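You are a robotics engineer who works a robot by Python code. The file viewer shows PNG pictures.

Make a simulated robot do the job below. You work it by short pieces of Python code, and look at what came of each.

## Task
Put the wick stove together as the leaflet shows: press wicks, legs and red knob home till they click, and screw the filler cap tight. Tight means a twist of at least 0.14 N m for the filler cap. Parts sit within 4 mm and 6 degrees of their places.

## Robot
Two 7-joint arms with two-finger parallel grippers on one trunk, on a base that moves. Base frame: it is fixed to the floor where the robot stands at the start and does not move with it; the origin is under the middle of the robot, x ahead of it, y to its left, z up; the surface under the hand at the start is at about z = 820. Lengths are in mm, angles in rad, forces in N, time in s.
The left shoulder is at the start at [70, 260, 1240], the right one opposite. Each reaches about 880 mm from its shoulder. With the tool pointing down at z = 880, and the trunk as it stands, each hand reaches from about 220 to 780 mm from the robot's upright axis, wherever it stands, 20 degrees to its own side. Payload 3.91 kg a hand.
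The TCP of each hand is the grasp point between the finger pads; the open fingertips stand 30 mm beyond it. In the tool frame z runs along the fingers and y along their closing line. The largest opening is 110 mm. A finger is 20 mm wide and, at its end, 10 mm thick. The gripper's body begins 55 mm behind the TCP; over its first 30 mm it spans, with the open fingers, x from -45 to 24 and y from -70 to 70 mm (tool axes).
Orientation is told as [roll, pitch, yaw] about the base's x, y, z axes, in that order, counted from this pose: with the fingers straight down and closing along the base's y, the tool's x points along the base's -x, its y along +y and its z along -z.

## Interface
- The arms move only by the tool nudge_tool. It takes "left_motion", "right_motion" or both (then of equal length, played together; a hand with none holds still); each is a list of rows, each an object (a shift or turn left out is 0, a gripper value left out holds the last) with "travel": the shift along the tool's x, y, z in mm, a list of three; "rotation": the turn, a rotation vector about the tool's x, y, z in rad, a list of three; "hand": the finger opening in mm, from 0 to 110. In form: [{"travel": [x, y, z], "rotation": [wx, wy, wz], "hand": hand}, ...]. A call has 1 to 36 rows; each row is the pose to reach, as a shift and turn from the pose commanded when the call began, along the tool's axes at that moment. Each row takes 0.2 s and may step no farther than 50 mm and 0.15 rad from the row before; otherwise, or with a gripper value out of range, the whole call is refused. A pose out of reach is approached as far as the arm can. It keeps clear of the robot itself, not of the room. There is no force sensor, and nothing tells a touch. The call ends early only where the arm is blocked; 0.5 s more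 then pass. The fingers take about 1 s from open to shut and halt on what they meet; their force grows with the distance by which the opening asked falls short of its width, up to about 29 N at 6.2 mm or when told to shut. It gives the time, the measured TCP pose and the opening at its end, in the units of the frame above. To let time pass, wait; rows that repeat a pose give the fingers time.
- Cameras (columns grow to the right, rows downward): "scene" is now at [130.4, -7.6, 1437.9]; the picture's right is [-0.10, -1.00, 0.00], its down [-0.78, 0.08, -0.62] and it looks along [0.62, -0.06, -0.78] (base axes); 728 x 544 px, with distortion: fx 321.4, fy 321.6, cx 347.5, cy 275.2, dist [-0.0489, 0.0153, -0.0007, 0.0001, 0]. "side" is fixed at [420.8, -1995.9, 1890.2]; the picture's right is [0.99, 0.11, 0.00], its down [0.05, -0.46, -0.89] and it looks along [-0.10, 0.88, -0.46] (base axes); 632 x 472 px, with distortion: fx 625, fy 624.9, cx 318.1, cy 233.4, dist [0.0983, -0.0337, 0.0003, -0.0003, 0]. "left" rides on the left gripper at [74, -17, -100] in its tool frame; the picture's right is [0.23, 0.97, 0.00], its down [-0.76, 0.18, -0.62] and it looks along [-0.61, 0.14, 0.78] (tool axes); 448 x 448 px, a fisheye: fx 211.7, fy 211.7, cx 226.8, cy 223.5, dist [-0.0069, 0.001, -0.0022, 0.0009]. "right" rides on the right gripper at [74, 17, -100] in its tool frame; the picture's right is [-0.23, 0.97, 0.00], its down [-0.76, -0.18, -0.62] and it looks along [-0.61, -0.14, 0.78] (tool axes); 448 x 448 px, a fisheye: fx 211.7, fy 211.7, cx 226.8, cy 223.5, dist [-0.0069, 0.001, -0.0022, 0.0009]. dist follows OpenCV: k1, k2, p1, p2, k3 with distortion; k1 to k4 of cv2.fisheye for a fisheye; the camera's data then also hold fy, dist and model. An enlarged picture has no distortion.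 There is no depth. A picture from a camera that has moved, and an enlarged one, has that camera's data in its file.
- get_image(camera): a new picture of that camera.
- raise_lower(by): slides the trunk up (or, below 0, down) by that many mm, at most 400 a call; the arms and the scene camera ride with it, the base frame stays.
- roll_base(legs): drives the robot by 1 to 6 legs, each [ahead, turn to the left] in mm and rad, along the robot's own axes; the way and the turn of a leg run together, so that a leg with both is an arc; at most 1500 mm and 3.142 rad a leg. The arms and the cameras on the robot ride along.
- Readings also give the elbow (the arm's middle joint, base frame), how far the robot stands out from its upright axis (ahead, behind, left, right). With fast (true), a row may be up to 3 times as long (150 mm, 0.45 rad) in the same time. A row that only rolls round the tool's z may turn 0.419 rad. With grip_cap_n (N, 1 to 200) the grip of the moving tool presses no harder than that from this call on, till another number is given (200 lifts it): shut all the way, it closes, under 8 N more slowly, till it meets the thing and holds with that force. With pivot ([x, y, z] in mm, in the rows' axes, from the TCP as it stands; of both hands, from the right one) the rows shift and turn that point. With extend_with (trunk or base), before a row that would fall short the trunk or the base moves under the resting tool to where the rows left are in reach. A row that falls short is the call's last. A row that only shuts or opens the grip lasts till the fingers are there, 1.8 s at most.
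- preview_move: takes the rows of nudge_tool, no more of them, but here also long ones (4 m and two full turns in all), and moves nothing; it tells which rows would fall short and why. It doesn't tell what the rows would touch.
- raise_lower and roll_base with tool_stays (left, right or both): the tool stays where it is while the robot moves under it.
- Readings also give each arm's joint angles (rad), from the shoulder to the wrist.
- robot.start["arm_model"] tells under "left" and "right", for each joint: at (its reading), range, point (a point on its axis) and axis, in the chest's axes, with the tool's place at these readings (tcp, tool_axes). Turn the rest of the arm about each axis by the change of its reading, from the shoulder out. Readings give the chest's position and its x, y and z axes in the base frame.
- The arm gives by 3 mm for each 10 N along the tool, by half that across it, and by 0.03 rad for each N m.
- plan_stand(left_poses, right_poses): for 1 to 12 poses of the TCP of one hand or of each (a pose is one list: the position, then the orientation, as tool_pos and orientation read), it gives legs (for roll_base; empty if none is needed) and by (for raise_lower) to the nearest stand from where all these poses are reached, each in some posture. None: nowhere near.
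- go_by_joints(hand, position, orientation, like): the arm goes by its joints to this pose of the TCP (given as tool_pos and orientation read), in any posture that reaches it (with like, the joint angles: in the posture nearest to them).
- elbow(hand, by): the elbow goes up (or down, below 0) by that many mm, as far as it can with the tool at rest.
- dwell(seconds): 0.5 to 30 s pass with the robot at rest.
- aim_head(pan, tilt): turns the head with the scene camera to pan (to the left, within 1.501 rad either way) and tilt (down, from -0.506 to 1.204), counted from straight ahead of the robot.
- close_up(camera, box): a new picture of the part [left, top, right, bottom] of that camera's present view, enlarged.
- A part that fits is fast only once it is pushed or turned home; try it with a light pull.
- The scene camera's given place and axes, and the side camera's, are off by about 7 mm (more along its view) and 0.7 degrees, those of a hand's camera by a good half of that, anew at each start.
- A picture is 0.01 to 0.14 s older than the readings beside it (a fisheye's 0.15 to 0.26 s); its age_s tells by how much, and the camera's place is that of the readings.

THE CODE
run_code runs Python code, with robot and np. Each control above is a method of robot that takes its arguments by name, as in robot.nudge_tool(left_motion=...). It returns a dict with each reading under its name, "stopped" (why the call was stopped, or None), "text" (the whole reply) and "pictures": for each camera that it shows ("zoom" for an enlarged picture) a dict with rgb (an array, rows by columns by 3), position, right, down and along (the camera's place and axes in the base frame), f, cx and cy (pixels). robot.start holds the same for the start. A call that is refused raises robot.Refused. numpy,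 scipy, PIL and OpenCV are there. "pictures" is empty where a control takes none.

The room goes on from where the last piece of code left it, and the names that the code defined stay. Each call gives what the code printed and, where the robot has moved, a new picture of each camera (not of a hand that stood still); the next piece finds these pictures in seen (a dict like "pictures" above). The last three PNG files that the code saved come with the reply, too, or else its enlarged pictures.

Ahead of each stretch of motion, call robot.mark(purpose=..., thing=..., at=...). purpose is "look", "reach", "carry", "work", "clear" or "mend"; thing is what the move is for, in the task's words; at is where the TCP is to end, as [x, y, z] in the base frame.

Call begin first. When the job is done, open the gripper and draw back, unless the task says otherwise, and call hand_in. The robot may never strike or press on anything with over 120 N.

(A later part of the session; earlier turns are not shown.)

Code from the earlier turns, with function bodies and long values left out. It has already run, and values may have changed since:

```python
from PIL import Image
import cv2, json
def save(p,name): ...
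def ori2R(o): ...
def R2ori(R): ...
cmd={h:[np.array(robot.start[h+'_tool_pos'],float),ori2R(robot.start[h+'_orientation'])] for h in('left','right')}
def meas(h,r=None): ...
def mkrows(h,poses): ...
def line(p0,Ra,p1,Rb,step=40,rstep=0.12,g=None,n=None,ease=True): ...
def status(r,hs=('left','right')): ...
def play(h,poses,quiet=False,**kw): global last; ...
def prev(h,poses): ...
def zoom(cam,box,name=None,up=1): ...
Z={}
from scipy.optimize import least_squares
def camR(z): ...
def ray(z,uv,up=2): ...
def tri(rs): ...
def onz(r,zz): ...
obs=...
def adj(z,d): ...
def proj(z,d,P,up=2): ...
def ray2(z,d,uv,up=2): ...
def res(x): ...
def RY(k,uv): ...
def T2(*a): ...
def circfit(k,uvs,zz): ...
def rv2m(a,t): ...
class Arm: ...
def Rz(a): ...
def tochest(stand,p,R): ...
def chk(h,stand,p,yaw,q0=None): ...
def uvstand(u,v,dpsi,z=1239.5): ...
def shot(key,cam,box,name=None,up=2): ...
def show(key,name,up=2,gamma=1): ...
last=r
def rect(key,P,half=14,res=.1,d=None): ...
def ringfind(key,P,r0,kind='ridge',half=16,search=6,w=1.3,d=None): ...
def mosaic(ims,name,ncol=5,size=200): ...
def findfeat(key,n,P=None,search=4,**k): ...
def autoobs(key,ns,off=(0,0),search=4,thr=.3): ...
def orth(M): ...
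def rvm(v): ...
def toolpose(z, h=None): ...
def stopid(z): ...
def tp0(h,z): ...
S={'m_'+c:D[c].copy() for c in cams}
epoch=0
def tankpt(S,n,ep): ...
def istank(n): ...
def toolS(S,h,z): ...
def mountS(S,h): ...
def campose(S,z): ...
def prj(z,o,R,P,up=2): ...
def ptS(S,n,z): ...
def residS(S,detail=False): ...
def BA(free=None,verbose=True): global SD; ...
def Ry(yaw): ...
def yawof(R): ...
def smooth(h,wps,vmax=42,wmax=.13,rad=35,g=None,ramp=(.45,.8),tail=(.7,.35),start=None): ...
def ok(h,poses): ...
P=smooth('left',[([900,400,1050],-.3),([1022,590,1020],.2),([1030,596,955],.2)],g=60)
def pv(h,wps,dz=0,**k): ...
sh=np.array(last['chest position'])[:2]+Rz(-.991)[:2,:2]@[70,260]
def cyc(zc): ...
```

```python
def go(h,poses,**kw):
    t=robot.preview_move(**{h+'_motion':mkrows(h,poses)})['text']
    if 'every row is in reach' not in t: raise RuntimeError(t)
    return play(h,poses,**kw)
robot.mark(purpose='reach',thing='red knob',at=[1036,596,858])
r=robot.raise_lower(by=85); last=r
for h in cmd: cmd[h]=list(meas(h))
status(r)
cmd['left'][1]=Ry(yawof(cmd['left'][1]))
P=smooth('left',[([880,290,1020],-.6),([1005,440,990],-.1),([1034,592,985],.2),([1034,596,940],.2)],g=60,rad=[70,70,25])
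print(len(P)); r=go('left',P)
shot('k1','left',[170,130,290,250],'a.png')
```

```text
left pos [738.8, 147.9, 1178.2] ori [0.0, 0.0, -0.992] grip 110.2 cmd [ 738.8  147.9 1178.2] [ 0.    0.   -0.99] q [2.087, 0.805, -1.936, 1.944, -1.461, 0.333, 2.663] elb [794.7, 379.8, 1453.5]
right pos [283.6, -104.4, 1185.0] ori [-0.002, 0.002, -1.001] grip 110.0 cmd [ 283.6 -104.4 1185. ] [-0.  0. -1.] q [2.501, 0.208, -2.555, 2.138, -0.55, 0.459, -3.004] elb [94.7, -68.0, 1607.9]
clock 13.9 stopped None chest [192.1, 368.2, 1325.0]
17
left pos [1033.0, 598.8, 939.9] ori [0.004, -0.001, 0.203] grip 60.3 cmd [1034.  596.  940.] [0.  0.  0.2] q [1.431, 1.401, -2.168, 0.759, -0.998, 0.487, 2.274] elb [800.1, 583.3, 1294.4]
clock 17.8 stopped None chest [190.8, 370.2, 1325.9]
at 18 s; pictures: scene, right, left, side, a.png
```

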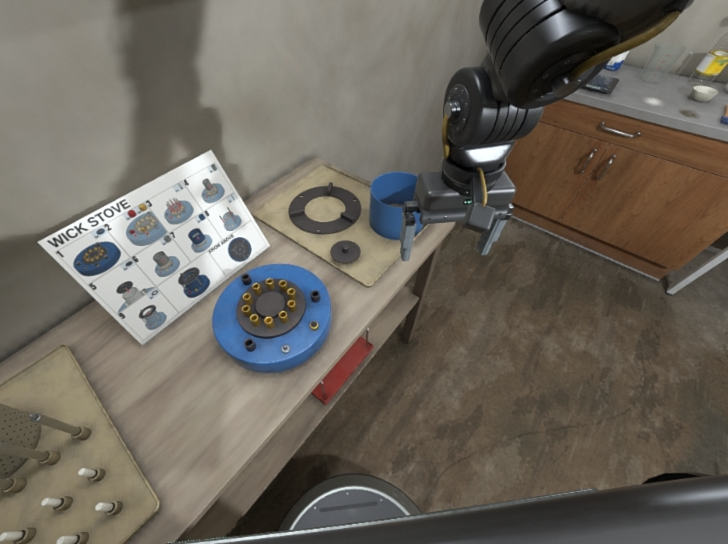

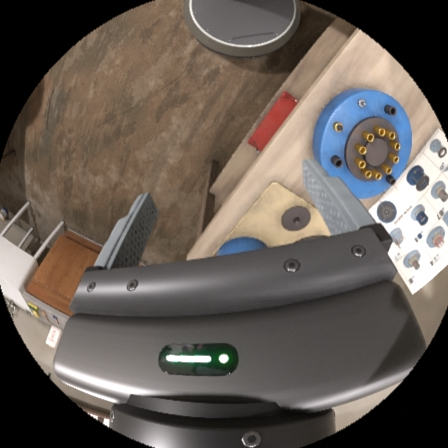

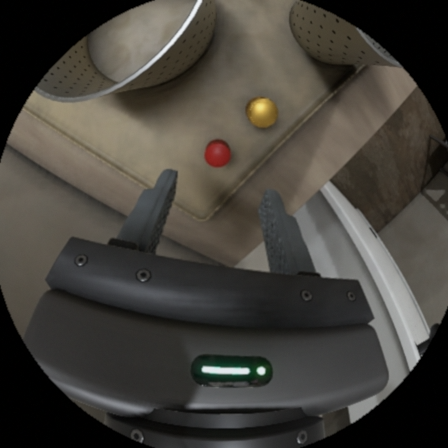

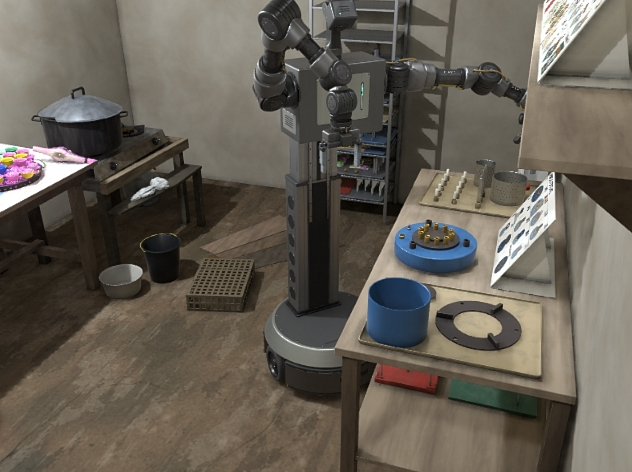

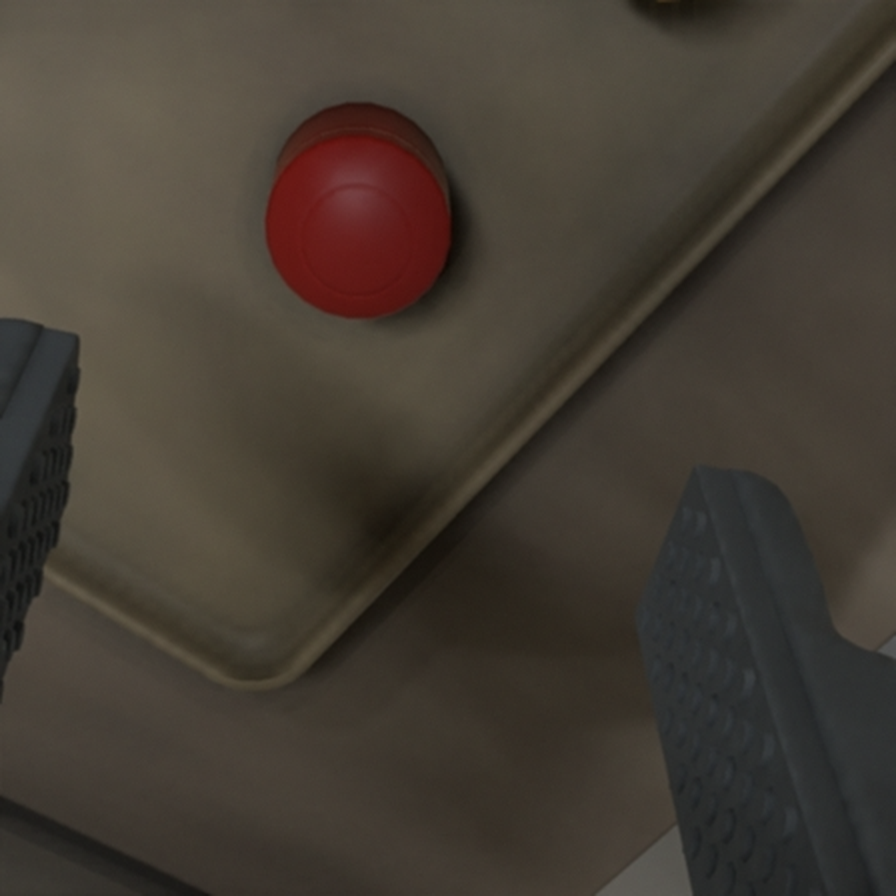

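```python
shot('k1b','left',[195,88,285,178]); show('k1b','a.png',2,.7)
shot('k1c','left',[150,160,300,235]); show('k1c','b.png',2,.6)
shot('sd_knob','side',[480,150,585,228]); 
def crop(key,box,name,k=4,gamma=1):
    a=np.asarray(Z[key]['rgb']).astype(np.float32); a=(255*(a/255)**gamma).astype(np.uint8)
    im=Image.fromarray(a); im=im.resize((im.width*2,im.height*2),Image.LANCZOS).crop(box); return im.resize((im.width*k,im.height*k),Image.LANCZOS)
A=crop('sd_cap',(650,520,750,620),None,6,.8); B=crop('sf',(930,0,1080,100),None,6,.8)
im=Image.new('RGB',(1500,600)); im.paste(A,(0,0)); im.paste(B,(600,0)); im.save('c.png')
```

```text
at 18 s; pictures: a.png, b.png, c.png
```

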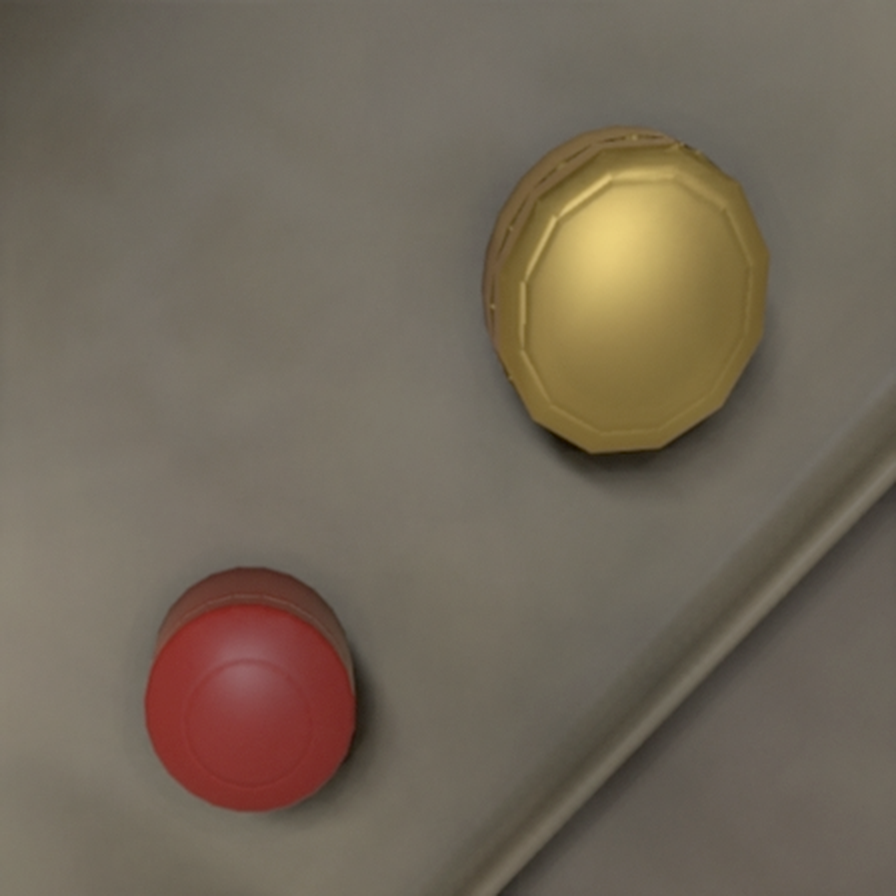

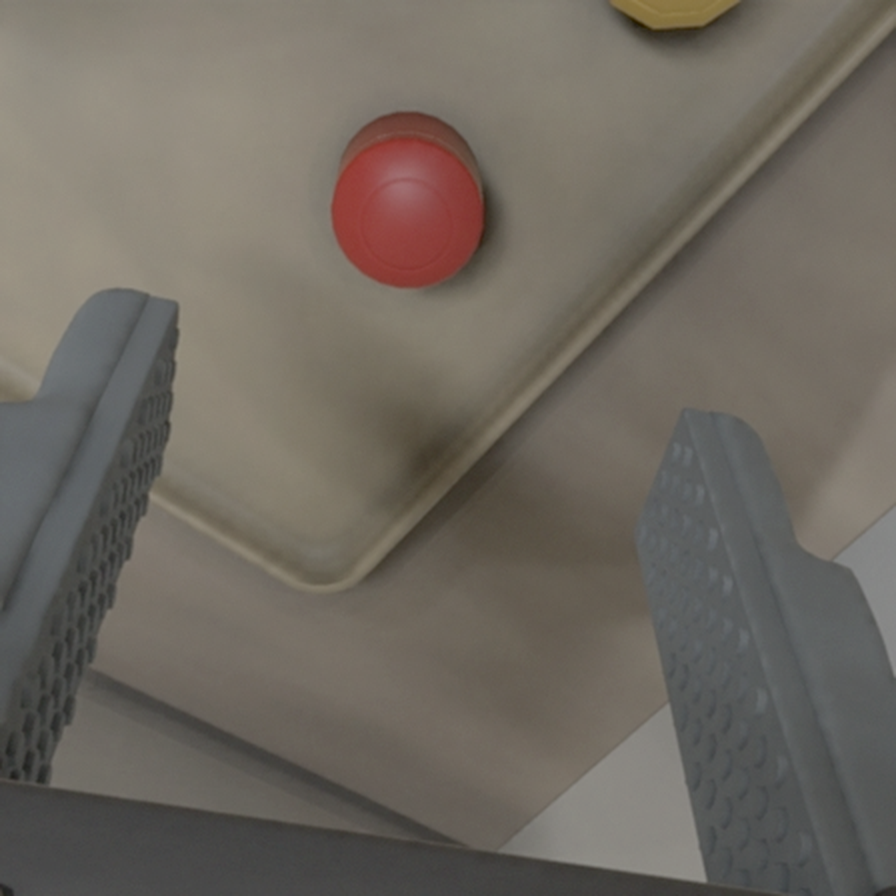

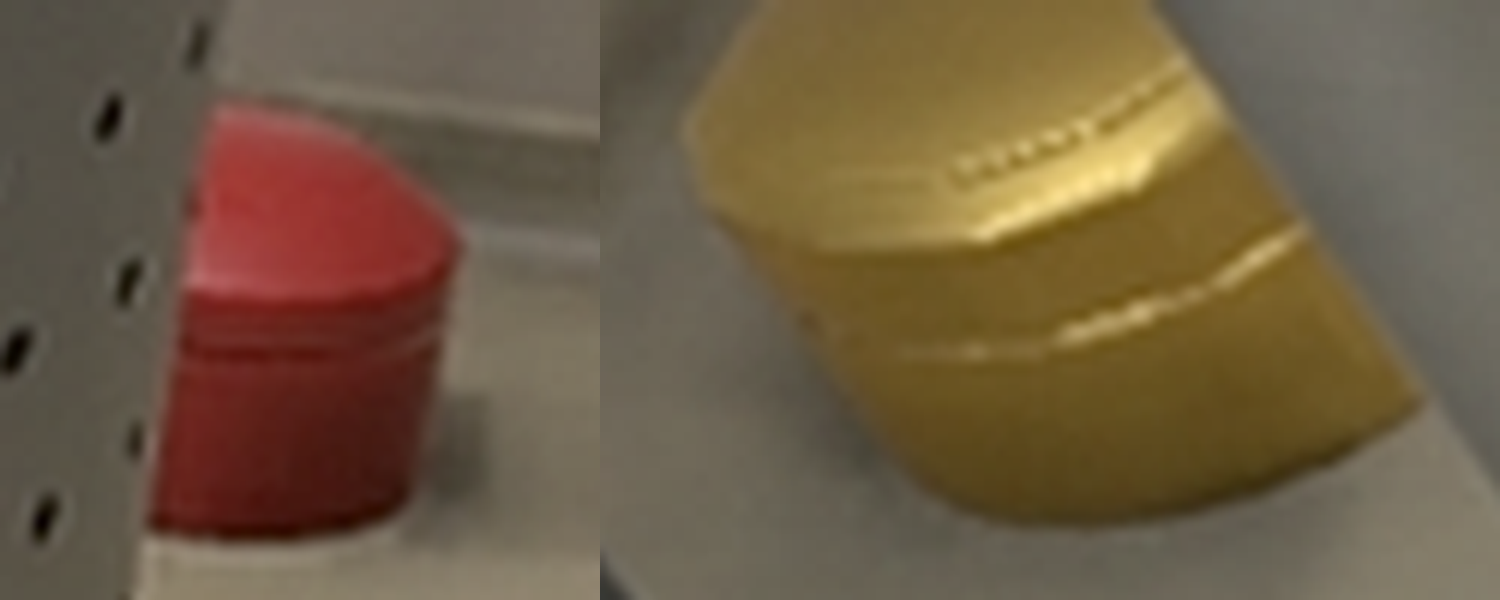

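```python
def rayS(key,uv,up=2):
    z=Z[key]; o,R=campose(S,z); u=(np.array(uv,float)+.5)/up-.5
    v=R@np.array([(u[0]-z['cx'])/z['f'],(u[1]-z['cy'])/z['f'],1]); return o,v/np.linalg.norm(v)
def fitcyl(rings,x0,fix={}):
    """rings: list of (zname,rname,key,[uv]); x0: dict with x,y and the named z and r"""
    ks=[k for k in x0 if k not in fix]; RS=[(a,b,[rayS(k,u) for u in uvs]) for a,b,k,uvs in rings]
    th=np.linspace(0,2*np.pi,720)
    def f(x):
        d=dict(zip(ks,x)); d.update(fix); out=[]
        for a,b,rs in RS:
            for o,v in rs:
                p=onz((o,v),d[a]); w=p[:2]-[d['x'],d['y']]; n=np.linalg.norm(w); e=n-d[b]; w/=n
                t=np.array([-w[1],w[0],0]); m=np.cross(t,v); m/=np.linalg.norm(m)
                out.append(e*abs(m[:2]@w))
        return np.array(out)
    s=least_squares(f,[x0[k] for k in ks]); d=dict(zip(ks,np.round(s.x,2).tolist())); d['rms']=round(float(np.sqrt((s.fun**2).mean())),2); return d
obs['k1c']=dict(Fmp=(179,302),Fpp=(683,407),Fpm=(635,537))
BA()
kn=fitcyl([('zs','r','k1b',[(145,708),(250,811),(356,712),(250,603),(176,780),(325,782)]),('zs','r','sd_cap',[(680.8,569.7),(700,570.2),(716.7,567.5),(727,559.7)]),
 ('zb','r','sd_cap',[(675,608.8),(696.7,610.3),(711.7,607.8),(718.7,602.8)]),('zb','r','k1b',[(245,567),(200,579),(300,582),(170,608)]),
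 ('zt','rt','k1b',[(248,659),(185,722),(312,722),(248,786)]),('zt','rt','sd_cap',[(693,537.5)])],dict(x=1036,y=596,zs=842,zb=825,zt=846,r=13,rt=8)); print(kn)
f=lambda u,v:(930+(u-600)/6,v/6)
cp=fitcyl([('zs','r','k1b',[(769,258),(764,332),(726,407),(660,449),(591,453),(532,418),(497,351),(506,274),(540,200),(604,150),(679,147),(740,184)]),
 ('zs','r','sf',[f(685,125),f(705,210),f(820,252),f(985,243),f(1135,192)]),('zb','r','sf',[f(960,505),f(1090,528),f(1250,495),f(1415,412)]),('zb','r','k1b',[(620,126),(550,154),(505,208),(484,280)]),
 ('zt','rt','k1b',[(526,283),(556,218),(612,182),(675,178),(750,275),(617,436),(560,406),(720,385)]),('zt','rt','sf',[f(850,195),f(960,178),f(1090,130)])],dict(x=975,y=612,zs=842,zb=825,zt=846,r=15,rt=12)); print(cp)
print(toolS(S,'left',Z['k1b'])[0], toolpose(Z['k1b'])[0])
```

```text
sc_tank 0.74 ; sd_tank 0.71 ; r_tank 1.07 ; sc_tray 0.54 ; sd_tray 0.58 ; l_tray 0.85 ; lf1 0.19 ; lf2 0.65 ; sf 0.55 ; s1_tank 0.45 ; s1_l 0.85 ; s1_r 0.46 ; k1c 1.82 ; 
cost 37.17848490117279 304
m_scene [-0.54 -2.07  3.13] [ 0.03 -0.22  0.82] sd [1.26 1.23 1.28] [0.11 0.11 0.08]
m_side [-6.   -1.86  7.1 ] [0.51 0.33 0.24] sd [3.83 2.8  5.36] [0.07 0.1  0.11]
m_left [3.68 0.42 2.63] [-0.2   0.22  0.25] sd [0.37 0.43 0.61] [0.11 0.13 0.06]
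m_right [0.4  2.78 1.03] [-0.26  0.02  0.02] sd [1.18 1.45 1.41] [0.18 0.16 0.14]
fing [ 9.73 30.06  0.84] sd [0.06 0.49 0.17]
tankdim [ 54.01 105.82 116.85 116.76 914.56 902.31 892.94 897.14  -0.63  -3.42   2.16] sd [0.14 0.26 0.33 0.36 1.07 1.1  1.13 1.2  0.   0.   0.  ]
tank0 [611.54 -27.67   0.29] sd [0.63 0.64 0.  ]
{'x': 1034.54, 'y': 594.37, 'zs': 840.11, 'zb': 824.84, 'zt': 844.28, 'r': 12.95, 'rt': 7.78, 'rms': 0.14}
{'x': 977.25, 'y': 613.79, 'zs': 842.11, 'zb': 825.56, 'zt': 844.17, 'r': 14.28, 'rt': 11.94, 'rms': 0.43}
[1033.51  598.04  939.72] [1033.51  598.04  939.72]
at 18 s; pictures: none, as the robot has not moved
```

```python
off={'left':np.array([-.5,2.0,-.3]),'right':np.zeros(3)}   # true minus commanded
tgt=np.array([1034.5,594.4,858.5])-off['left']
robot.mark(purpose='reach',thing='red knob',at=tgt.tolist())
P=smooth('left',[([tgt[0],tgt[1],900],.2),(tgt,.2)],g=42,vmax=30,rad=20,ramp=(.6,),tail=(.6,.3))
P.append((tgt,Ry(.2),0))
r=go('left',P)
shot('k2','left',[170,140,270,240]); show('k2','a.png',2,.7)
```

```text
left pos [1034.9, 593.3, 860.1] ori [0.002, 0.0, 0.203] grip 25.2 cmd [1035.   592.4  858.8] [0.  0.  0.2] q [1.012, 1.243, -2.1, 0.583, -0.663, 0.674, 2.496] elb [803.0, 546.2, 1235.5]
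clock 20.9 stopped None chest [191.0, 370.0, 1325.9]
at 21 s; pictures: scene, left, side, a.png
```

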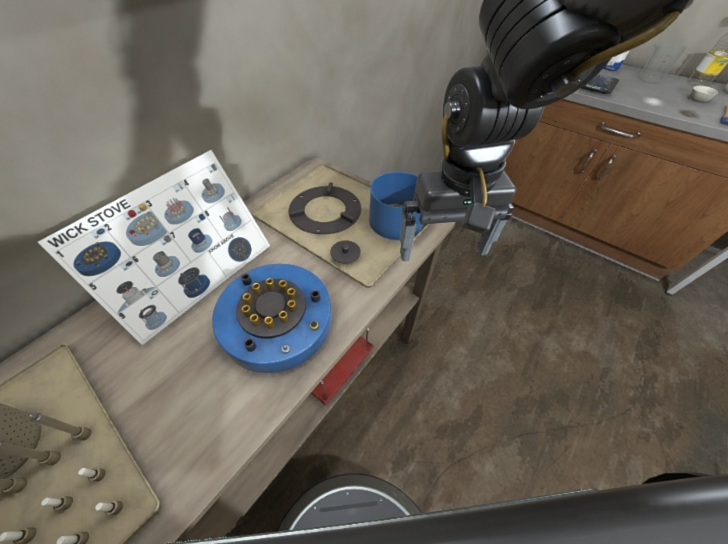

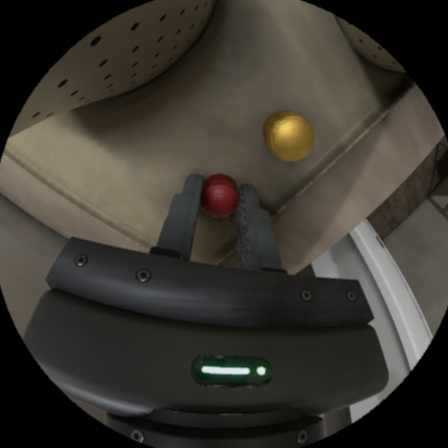

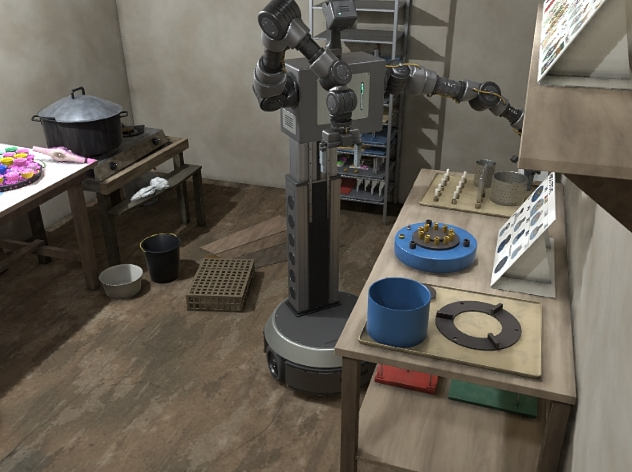

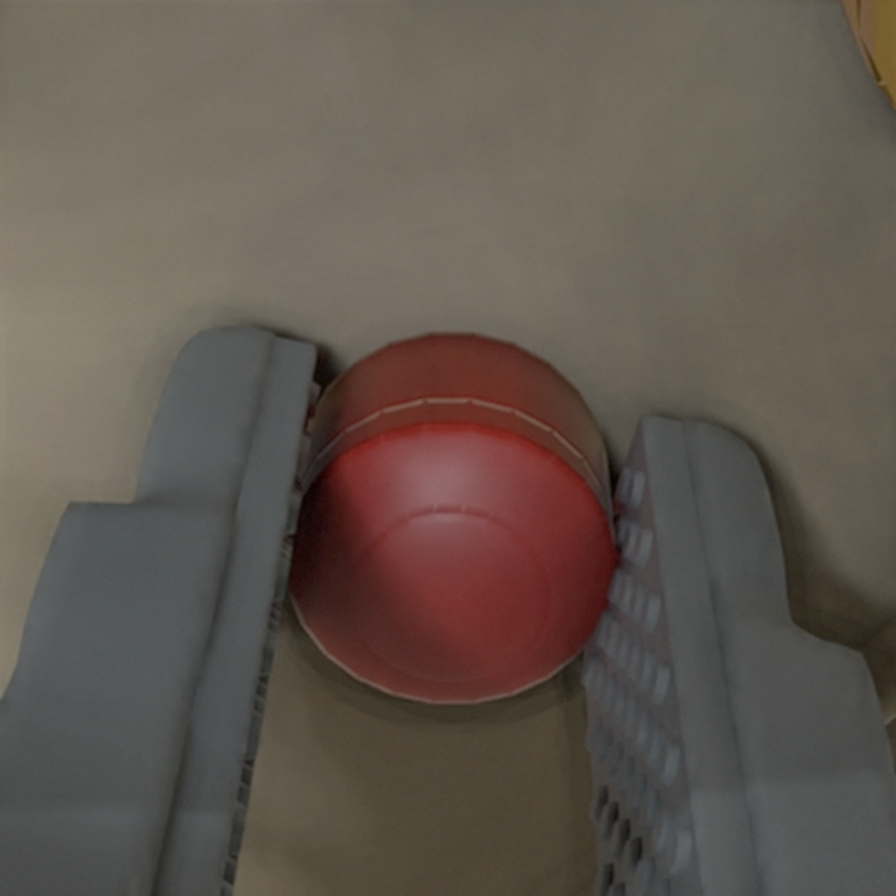

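```python
shot('k2cap','left',[250,97,328,175]); show('k2cap','a.png',2,.7)
obs['k2']=dict(Fmp=(318,345),Fpp=(643,414))
k2=fitcyl([('zs','r','k2',[(455,422),(617,560),(455,700),(340,657),(560,670),(340,460),(560,458)]),('zb','r','k2',[(448,333),(370,354),(540,360),(590,408)])],dict(x=1036,y=596,zs=842,zb=825),fix=dict(r=12.95)); print(k2)
p,R=toolS(S,'left',Z['k2']); print(p,R.T@(np.array([k2['x'],k2['y'],k2['zb']])-p),R.T@(np.array([k2['x'],k2['y'],k2['zs']])-p))
# spindle details
for k in ('sc_tank','sd_tank'):
    print(k,prj(Z[k],*campose(S,Z[k]),tankpt(S,'sp',0)))
print(fitcyl([('zc','r','sc_tank',[(382,770),(463,770),(423,803),(395,745),(450,745)]),('zc','r','sd_tank',[(259,271),(319,273),(289,285)]),('z0','r','sc_tank',[(424,816)]),('z0','r','sd_tank',[(289,299)])],dict(x=521,y=46,zc=886,z0=882,r=9)),tankpt(S,'sp',0))
```

```text
{'x': 1036.59, 'y': 594.48, 'zs': 839.96, 'zb': 824.85, 'rms': 0.11}
[1035.06  593.82  859.6 ] [-1.62  0.29 34.75] [-1.62  0.31 19.64]
sc_tank [[416.75 741.2 ]]
sd_tank [[291.62 237.44]]
{'x': 521.51, 'y': 46.78, 'zc': 885.99, 'z0': 881.15, 'r': 8.96, 'rms': 0.19} [521.46  46.62 897.14]
at 21 s; pictures: a.png
```

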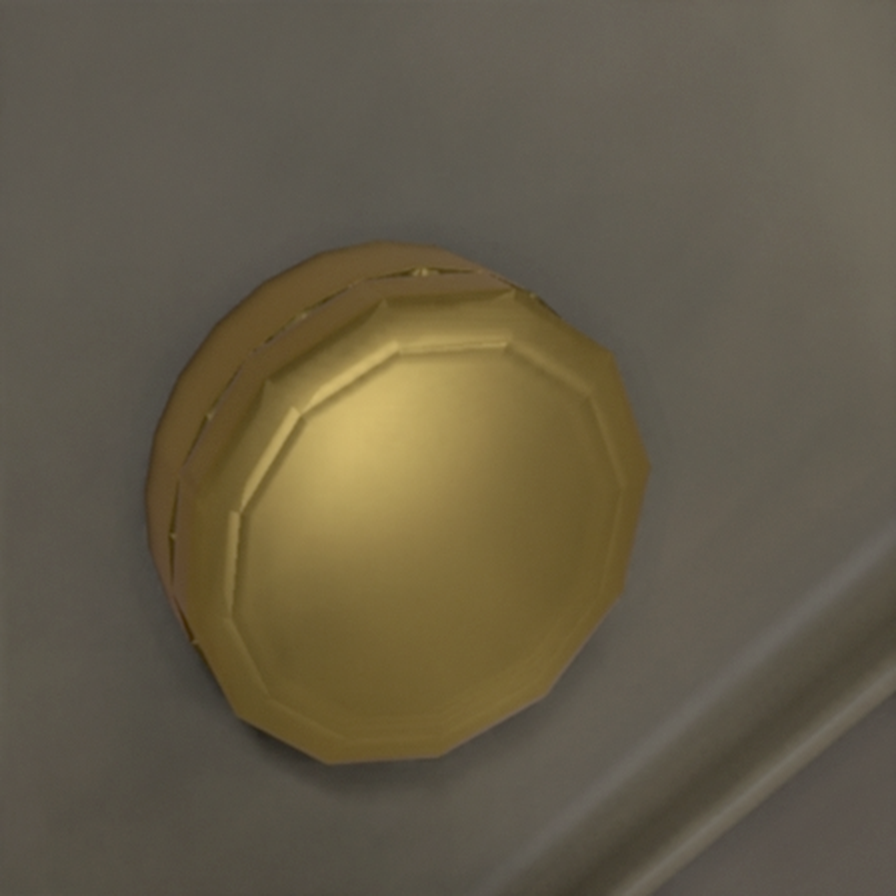

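```python
inhand=np.array([-1.6,.3,34.75]); off['left']=np.array([0,1.6,.3])
sp=tankpt(S,'sp',0); yw=-1.6
tg=np.array([sp[0],sp[1],sp[2]+40])-Ry(yw)@inhand-off['left']
robot.mark(purpose='carry',thing='red knob',at=(tg-[0,0,51]).tolist())
p0=cmd['left'][0]
P=smooth('left',[([p0[0],p0[1],990],.2),([1000,440,992],-.1),([870,280,1000],-.6),([680,130,1000],-1.2),(tg,yw)],rad=[45,70,70,70])
print(len(P)); r=go('left',P)
shot('k3','left',[165,95,315,245]); show('k3','a.png',2,.8)
shot('k3s','scene',[225,265,345,370],'b.png')
```

```text
24
left pos [519.0, 46.3, 970.9] ori [-0.005, -0.002, -1.597] grip 25.2 cmd [521.2  46.6 971.6] [ 0.   0.  -1.6] q [1.578, 0.236, -1.918, 1.874, -1.232, -0.094, 2.585] elb [702.7, 171.7, 1314.7]
clock 26.7 stopped None chest [191.0, 369.8, 1326.4]
at 27 s; pictures: scene, left, side, a.png, b.png
```

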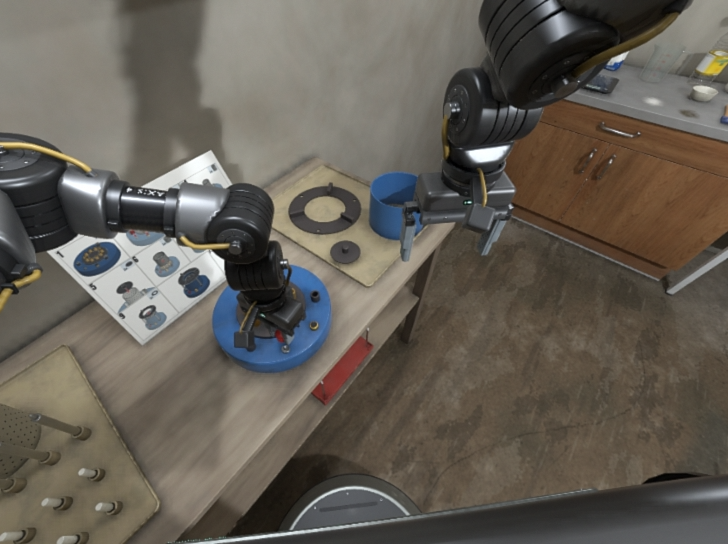

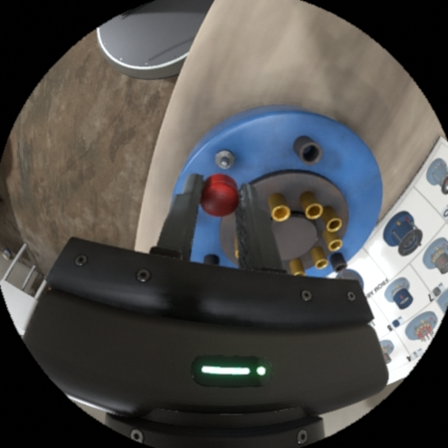

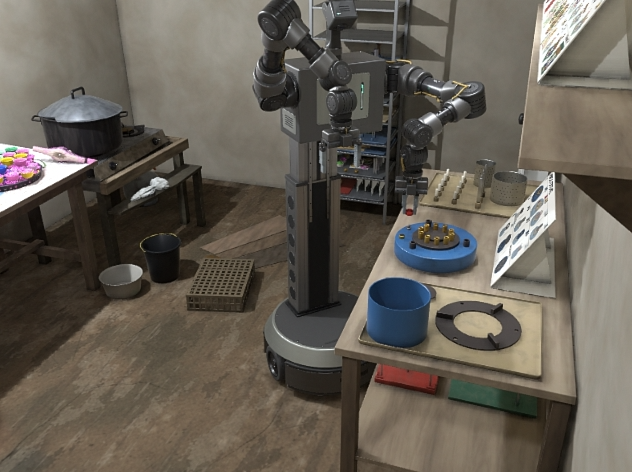

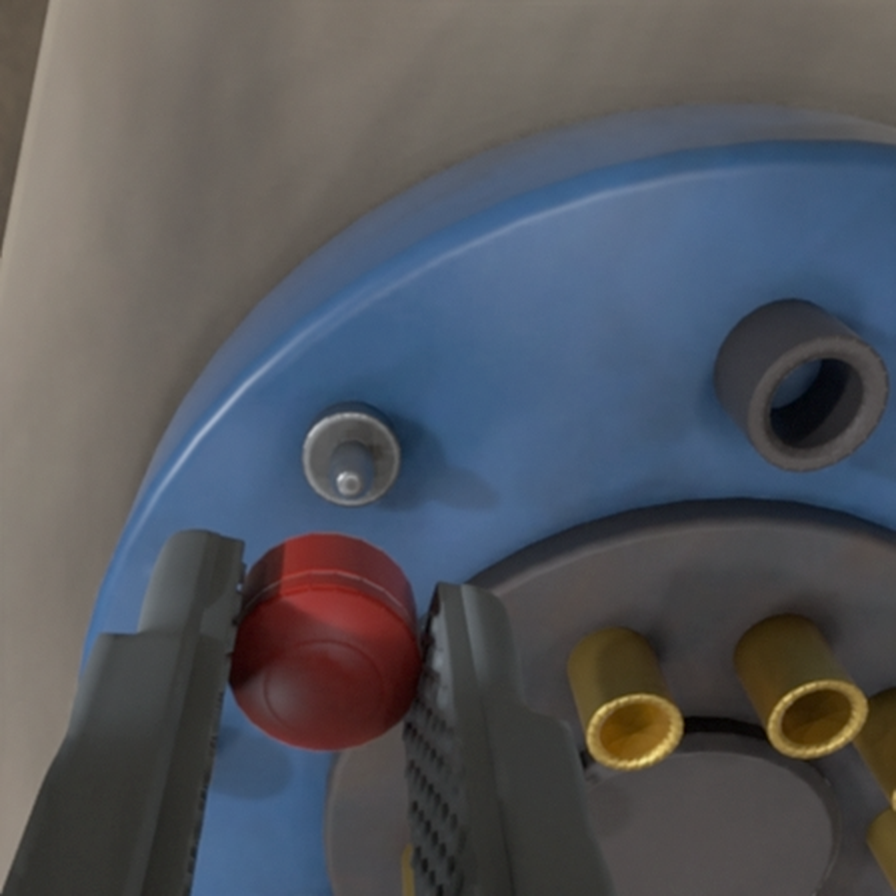

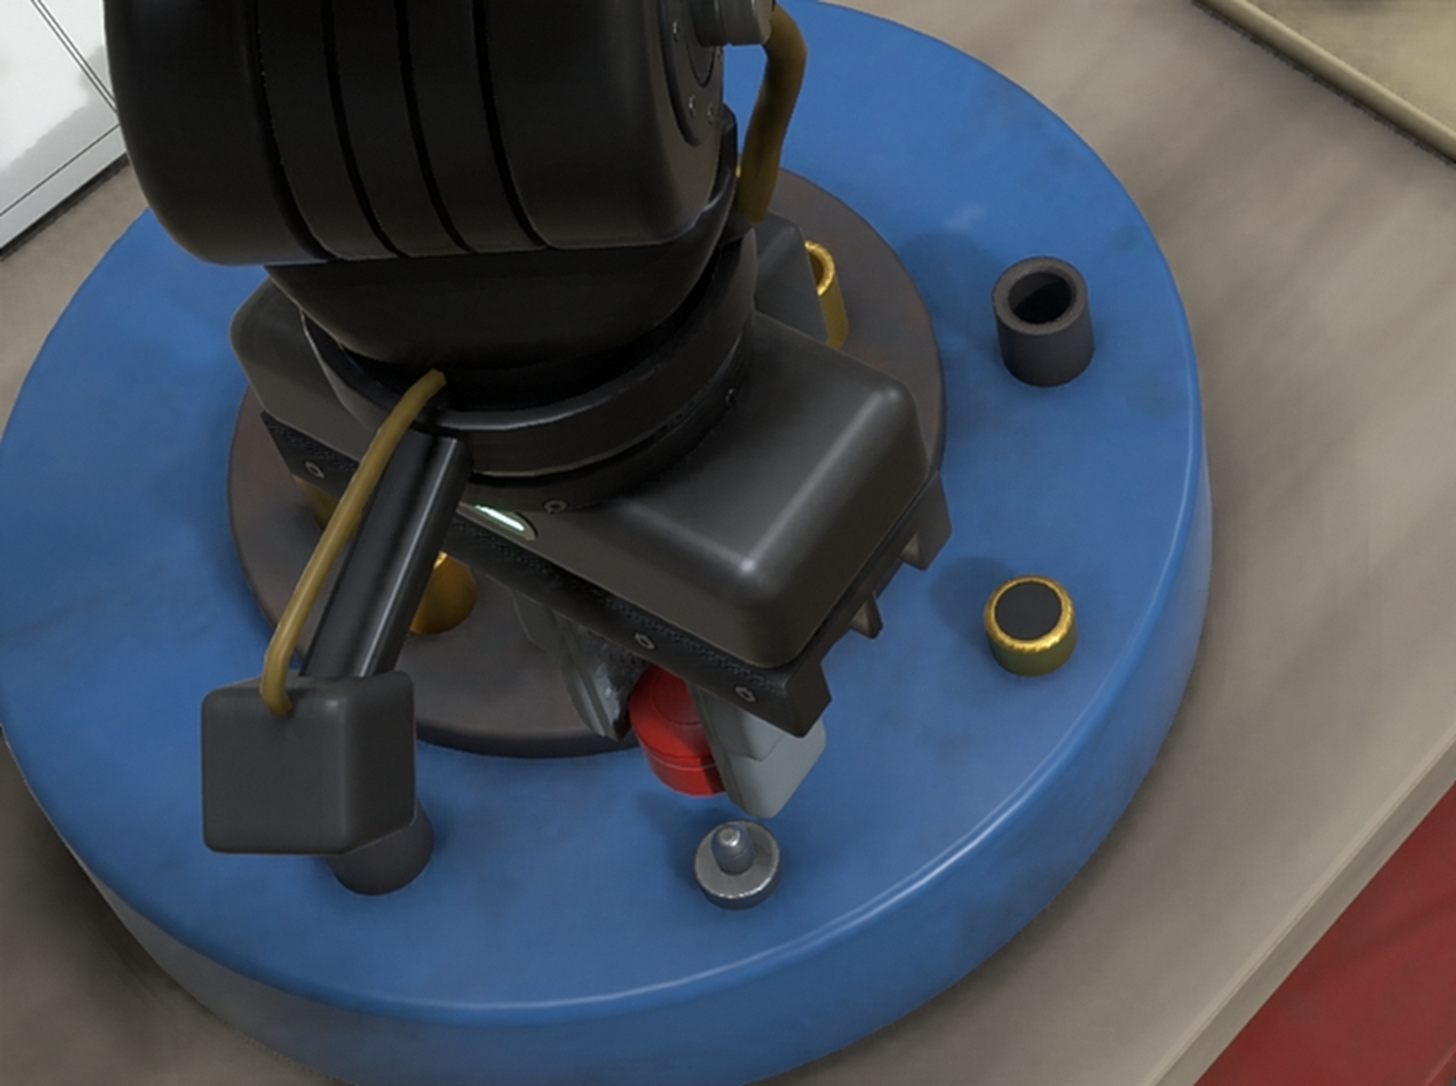

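```python
_shot=shot
def shot(key,cam,box,name=None,up=2):
    z=_shot(key,cam,box,name,up); z['epoch']=epoch; return z
for z in Z.values(): z.setdefault('epoch',0)
def rect(key,P,half=14,res=.1,d=None):
    z=Z[key]; g=np.arange(-half,half+res/2,res); X,Y=np.meshgrid(g,g)
    W=np.stack([P[0]+X.ravel(),P[1]+Y.ravel(),np.full(X.size,P[2])],1)
    uv=prj(z,*campose(S,z),W,up=1); im=np.asarray(z['rgb']).astype(np.float32)
    out=cv2.remap(im,uv[:,0].reshape(X.shape).astype(np.float32),uv[:,1].reshape(X.shape).astype(np.float32),cv2.INTER_CUBIC,borderValue=0)
    return np.clip(out,0,255),g
def autoobs(key,ns,off=(0,0),search=4,thr=None,verbose=True):
    ims=[]; o=obs.setdefault(key,{}); z=Z[key]
    for n in ns:
        P=tankpt(S,n,z['epoch']); Q,sc,v=findfeat(key,n,P+np.r_[off,0],search); ims.append(v)
        good=sc>(thr or (1.1 if n[0]=='T' else .45))
        if good: o[n]=tuple(prj(z,*campose(S,z),Q)[0])
        if verbose: print(n,(Q-P)[:2],round(float(sc),2),'' if good else 'X',end=' | ')
    if verbose: print()
    return ims
shot('k3t','left',[262,135,362,280]); shot('k3sd','side',[380,185,485,263],'c.png')
ims=autoobs('k3',['Sl','T7','T8'])+autoobs('k3t',['Sl','T7','T8','T9','T0','T1'])+autoobs('k3s',['Sr','fi'])
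obs['k3']['sp']=(349,483); obs['k3s']['sp']=(730,836)
mosaic(ims,'a.png',6,160)
BA()
for k in S:
    if k[:2]=='n_' and '26.7' in k: print(k,S[k][:3],S[k][3:]*1000)
p,R=toolS(S,'left',Z['k3']); print(p,R2ori(R)*1000,tankpt(S,'sp',0))
def inhand_circle(key,rings,x0,fix):
    d=fitcyl([(a,b,key,u) for a,b,u in rings],x0,fix); p,R=toolS(S,Z[key]['cam'],Z[key])
    return d,{a:R.T@(np.array([d['x'],d['y'],d[a]])-p) for a,_,_ in rings}
print(inhand_circle('k2',[('zs','r',[(455,422),(617,560),(455,700),(340,657),(560,670),(340,460),(560,458)]),('zb','r',[(448,333),(370,354),(540,360),(590,408)])],dict(x=1036,y=596,zs=842,zb=825),dict(r=12.95)))
print(inhand_circle('k3',[('zs','r',[(328,586),(422,668),(328,749),(230,668),(260,724),(395,724)]),('zb','r',[(325,533),(275,548),(378,549),(405,577)])],dict(x=520,y=46,zs=952,zb=937),dict(r=12.95)))
```

```text
Sl [-0.49  2.21] 0.63  | T7 [-0.16  2.87] 1.38  | T8 [-0.4   2.81] 1.59  | 
Sl [-0.52  2.15] 0.62  | T7 [-0.13  2.81] 1.38  | T8 [-0.46  2.78] 1.6  | T9 [-0.97  3.08] 1.58  | T0 [-1.48  3.83] 1.39  | T1 [-1.42  4.25] 1.34  | 
Sr [0.53 1.22] 0.75  | fi [0.62 1.07] 0.8  | 
sc_tank 0.72 ; sd_tank 0.7 ; r_tank 1.1 ; sc_tray 0.5 ; sd_tray 0.55 ; l_tray 0.6 ; lf1 0.38 ; lf2 0.56 ; sf 0.71 ; s1_tank 0.49 ; s1_l 0.96 ; s1_r 0.46 ; k1c 1.97 ; k2 0.68 ; k3 0.46 ; k3t 0.59 ; k3s 0.57 ; 
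cost 44.430152428997175 352
m_scene [-0.71 -2.02  4.18] [-0.01 -0.25  0.78] sd [1.05 1.21 1.23] [0.1  0.09 0.07]
m_side [-4.23 -0.72  7.09] [0.51 0.3  0.2 ] sd [3.31 2.61 5.28] [0.07 0.08 0.11]
m_left [3.19 0.46 2.95] [-0.17  0.38  0.32] sd [0.29 0.4  0.49] [0.1  0.1  0.06]
m_right [1.02 2.37 2.06] [-0.26  0.05 -0.06] sd [1.16 1.4  1.36] [0.18 0.16 0.13]
fing [ 9.71 30.02  0.72] sd [0.06 0.49 0.09]
tankdim [ 54.02 105.84 116.81 116.79 913.2  900.89 891.56 895.92  -0.63  -3.42   2.17] sd [0.13 0.25 0.32 0.33 0.87 0.9  0.94 0.93 0.   0.   0.  ]
tank0 [612.24 -26.9    0.29] sd [0.49 0.55 0.  ]
n_left_26.7 [-0.19 -0.74  0.67] [-0.13 -0.21 -0.42]
n_scene_26.7 [-0.17 -0.23  0.08] [-0.25  0.15 -0.33]
[519.82  45.29 971.66] [   -4.92    -2.27 -1598.09] [521.92  47.14 895.92]
({'x': 1036.82, 'y': 594.49, 'zs': 839.67, 'zb': 824.52, 'rms': 0.11}, {'zs': array([-1.85,  0.28, 19.93]), 'zb': array([-1.84,  0.25, 35.08])})
({'x': 519.94, 'y': 42.67, 'zs': 950.43, 'zb': 935.24, 'rms': 0.09}, {'zs': array([-2.56,  0.29, 21.23]), 'zb': array([-2.53,  0.37, 36.42])})
at 27 s; pictures: c.png, a.png
```

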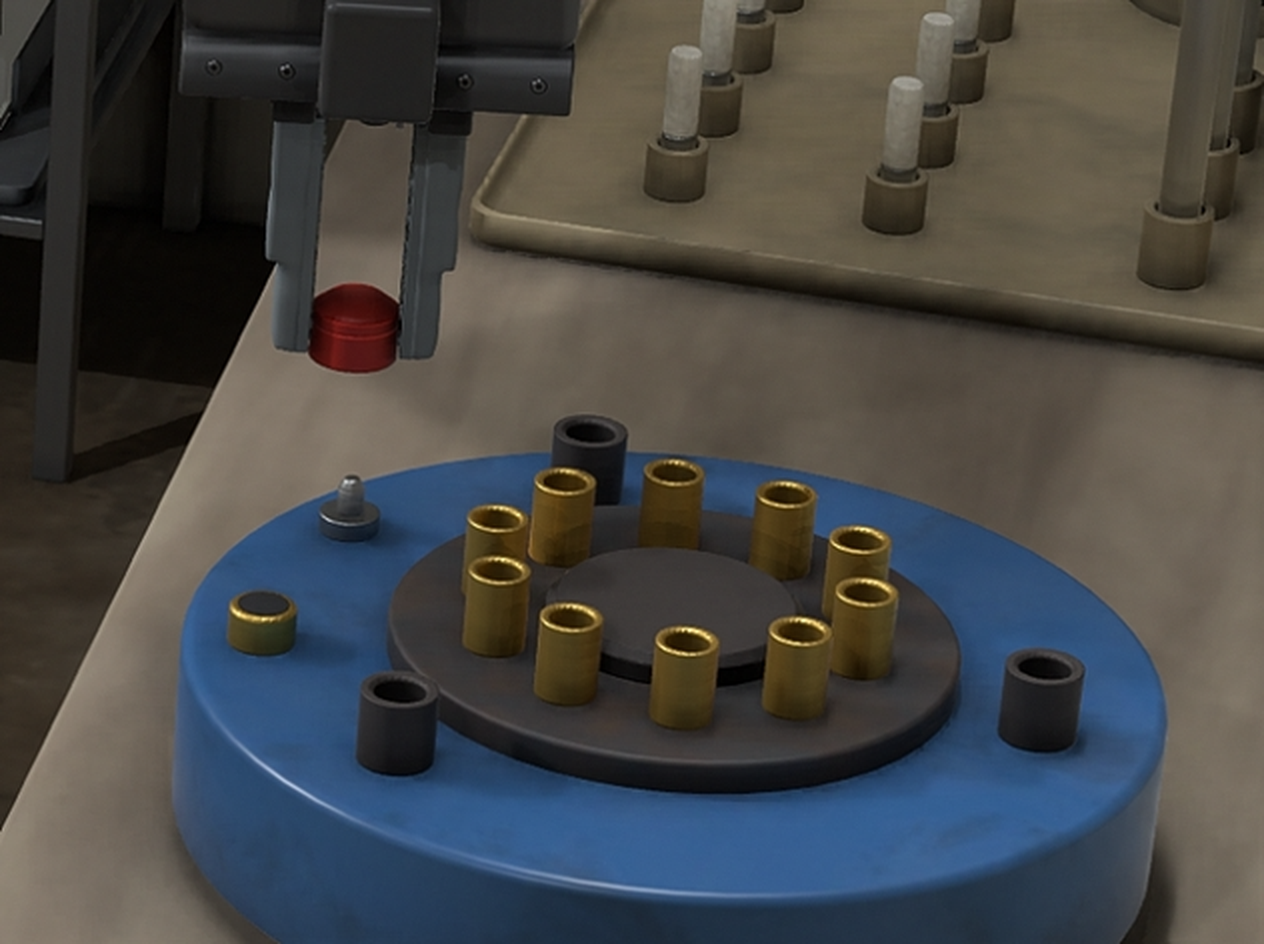

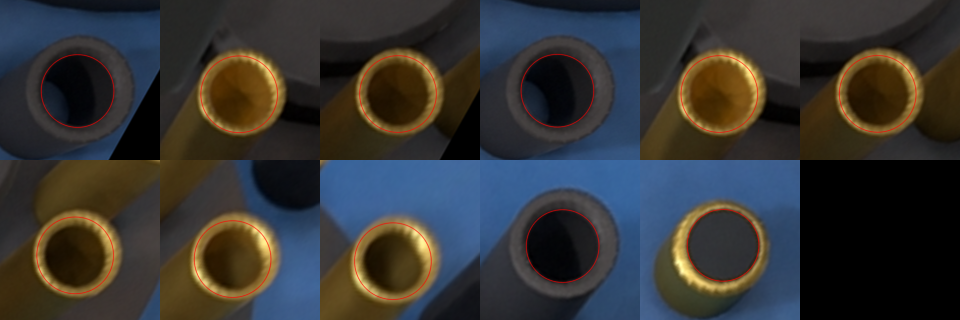

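```python
d=fitcyl([('zb','r','k3',[(325,533),(275,548),(378,549),(405,577)]),('zs','r','k3',[(328,586),(422,668),(328,749),(230,668),(260,724),(395,724)]),('zb','r','k3sd',[(353,373),(325,368),(382,367)]),('zb','r','k3s',[(700,795),(670,787),(722,790)])],dict(x=520,y=46,zs=952,zb=937,r=13)); print(d)
def drawcirc(key,circs,name=None,up=2,gamma=.8,box=None,k=1):
    z=Z[key]; a=(255*(np.asarray(z['rgb'])/255.)**gamma).astype(np.uint8); U=up*k
    im=np.array(Image.fromarray(a).resize((a.shape[1]*U,a.shape[0]*U),Image.LANCZOS)); th=np.linspace(0,2*np.pi,73)
    for c in circs:
        P=np.stack([c[0]+c[3]*np.cos(th),c[1]+c[3]*np.sin(th),np.full_like(th,c[2])],1); uv=prj(z,*campose(S,z),P,U)
        for u in uv[:-1:2]: cv2.circle(im,tuple(np.round(u*16).astype(int).tolist()),16,(0,255,0),-1,cv2.LINE_AA,4)
    if box is not None: im=im[box[1]*k:box[3]*k,box[0]*k:box[2]*k]
    if name: Image.fromarray(im).save(name)
    return im
sp=tankpt(S,'sp',0)
C=[(d['x'],d['y'],d['zb'],d['r']),(d['x'],d['y'],d['zs'],d['r']),(sp[0],sp[1],sp[2]-11.1,9),(sp[0],sp[1],sp[2],2)]
Image.fromarray(np.hstack([drawcirc('k3',C,box=(220,380,440,780),k=2),drawcirc('k3sd',C,box=(250,200,470,600),k=2),drawcirc('k3s',C,box=(600,580,820,980),k=2)])).save('a.png')
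print(sp-[d['x'],d['y'],d['zb']])
```

```text
{'x': 519.56, 'y': 44.68, 'zs': 953.66, 'zb': 938.02, 'r': 12.56, 'rms': 0.27}
[  2.36   2.46 -42.1 ]
at 27 s; pictures: a.png
```

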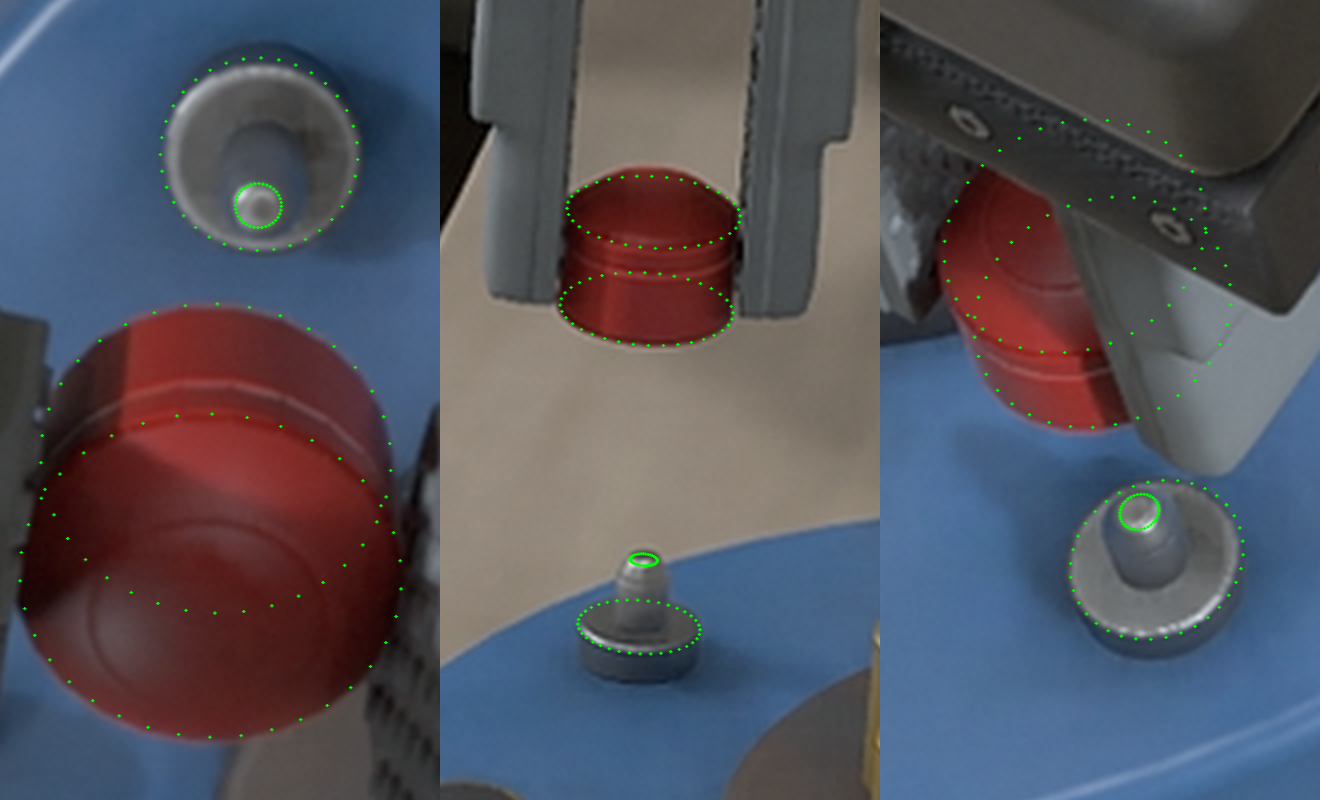

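```python
p0=cmd['left'][0]; tg=p0+[2.3,3.2,-37]
P=smooth('left',[(p0+[2.3,3.2,-20],yw),(tg,yw)],vmax=20,rad=10,ramp=(.6,),tail=(.6,.3))
r=go('left',P)
shot('k4','left',[180,150,260,230]); shot('k4s','scene',[225,290,346,380]); shot('k4sd','side',[380,185,485,263]); shot('k4t','left',[262,135,382,280])
ims=autoobs('k4t',['Sl','T7','T8','T9'])+autoobs('k4s',['Sr','fi'])
A=crop('k4',(150,150,750,750),None,1,.8); 
def around(key,P,hw,k,gamma=.8):
    u=prj(Z[key],*campose(S,Z[key]),P)[0].astype(int); box=(u[0]-hw,u[1]-hw,u[0]+hw,u[1]+hw); print(key,'box',box,'k',k); return crop(key,box,None,k,gamma)
B=around('k4s',sp+[0,0,3],100,3); C=around('k4sd',sp+[0,0,3],75,4)
Image.fromarray(np.hstack([np.array(i) for i in (A,B,C)])).save('a.png')
```

```text
left pos [523.0, 52.1, 935.1] ori [-0.005, -0.002, -1.599] grip 25.2 cmd [523.5  49.8 934.6] [ 0.   0.  -1.6] q [1.508, 0.232, -1.969, 1.822, -1.18, -0.159, 2.534] elb [700.3, 174.4, 1294.0]
clock 28.0 stopped None chest [190.6, 368.4, 1327.8]
Sl [1.52 1.4 ] 0.7  | T7 [1.82 2.  ] 1.17  | T8 [1.64 1.76] 1.57  | T9 [1.4 1.7] 1.48  | 
Sr [0.56 0.62] 0.74  | fi [0.56 0.41] 0.8  | 
k4s box (np.int64(627), np.int64(571), np.int64(827), np.int64(771)) k 3
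k4sd box (np.int64(277), np.int64(395), np.int64(427), np.int64(545)) k 4
at 28 s; pictures: scene, left, side, a.png
```

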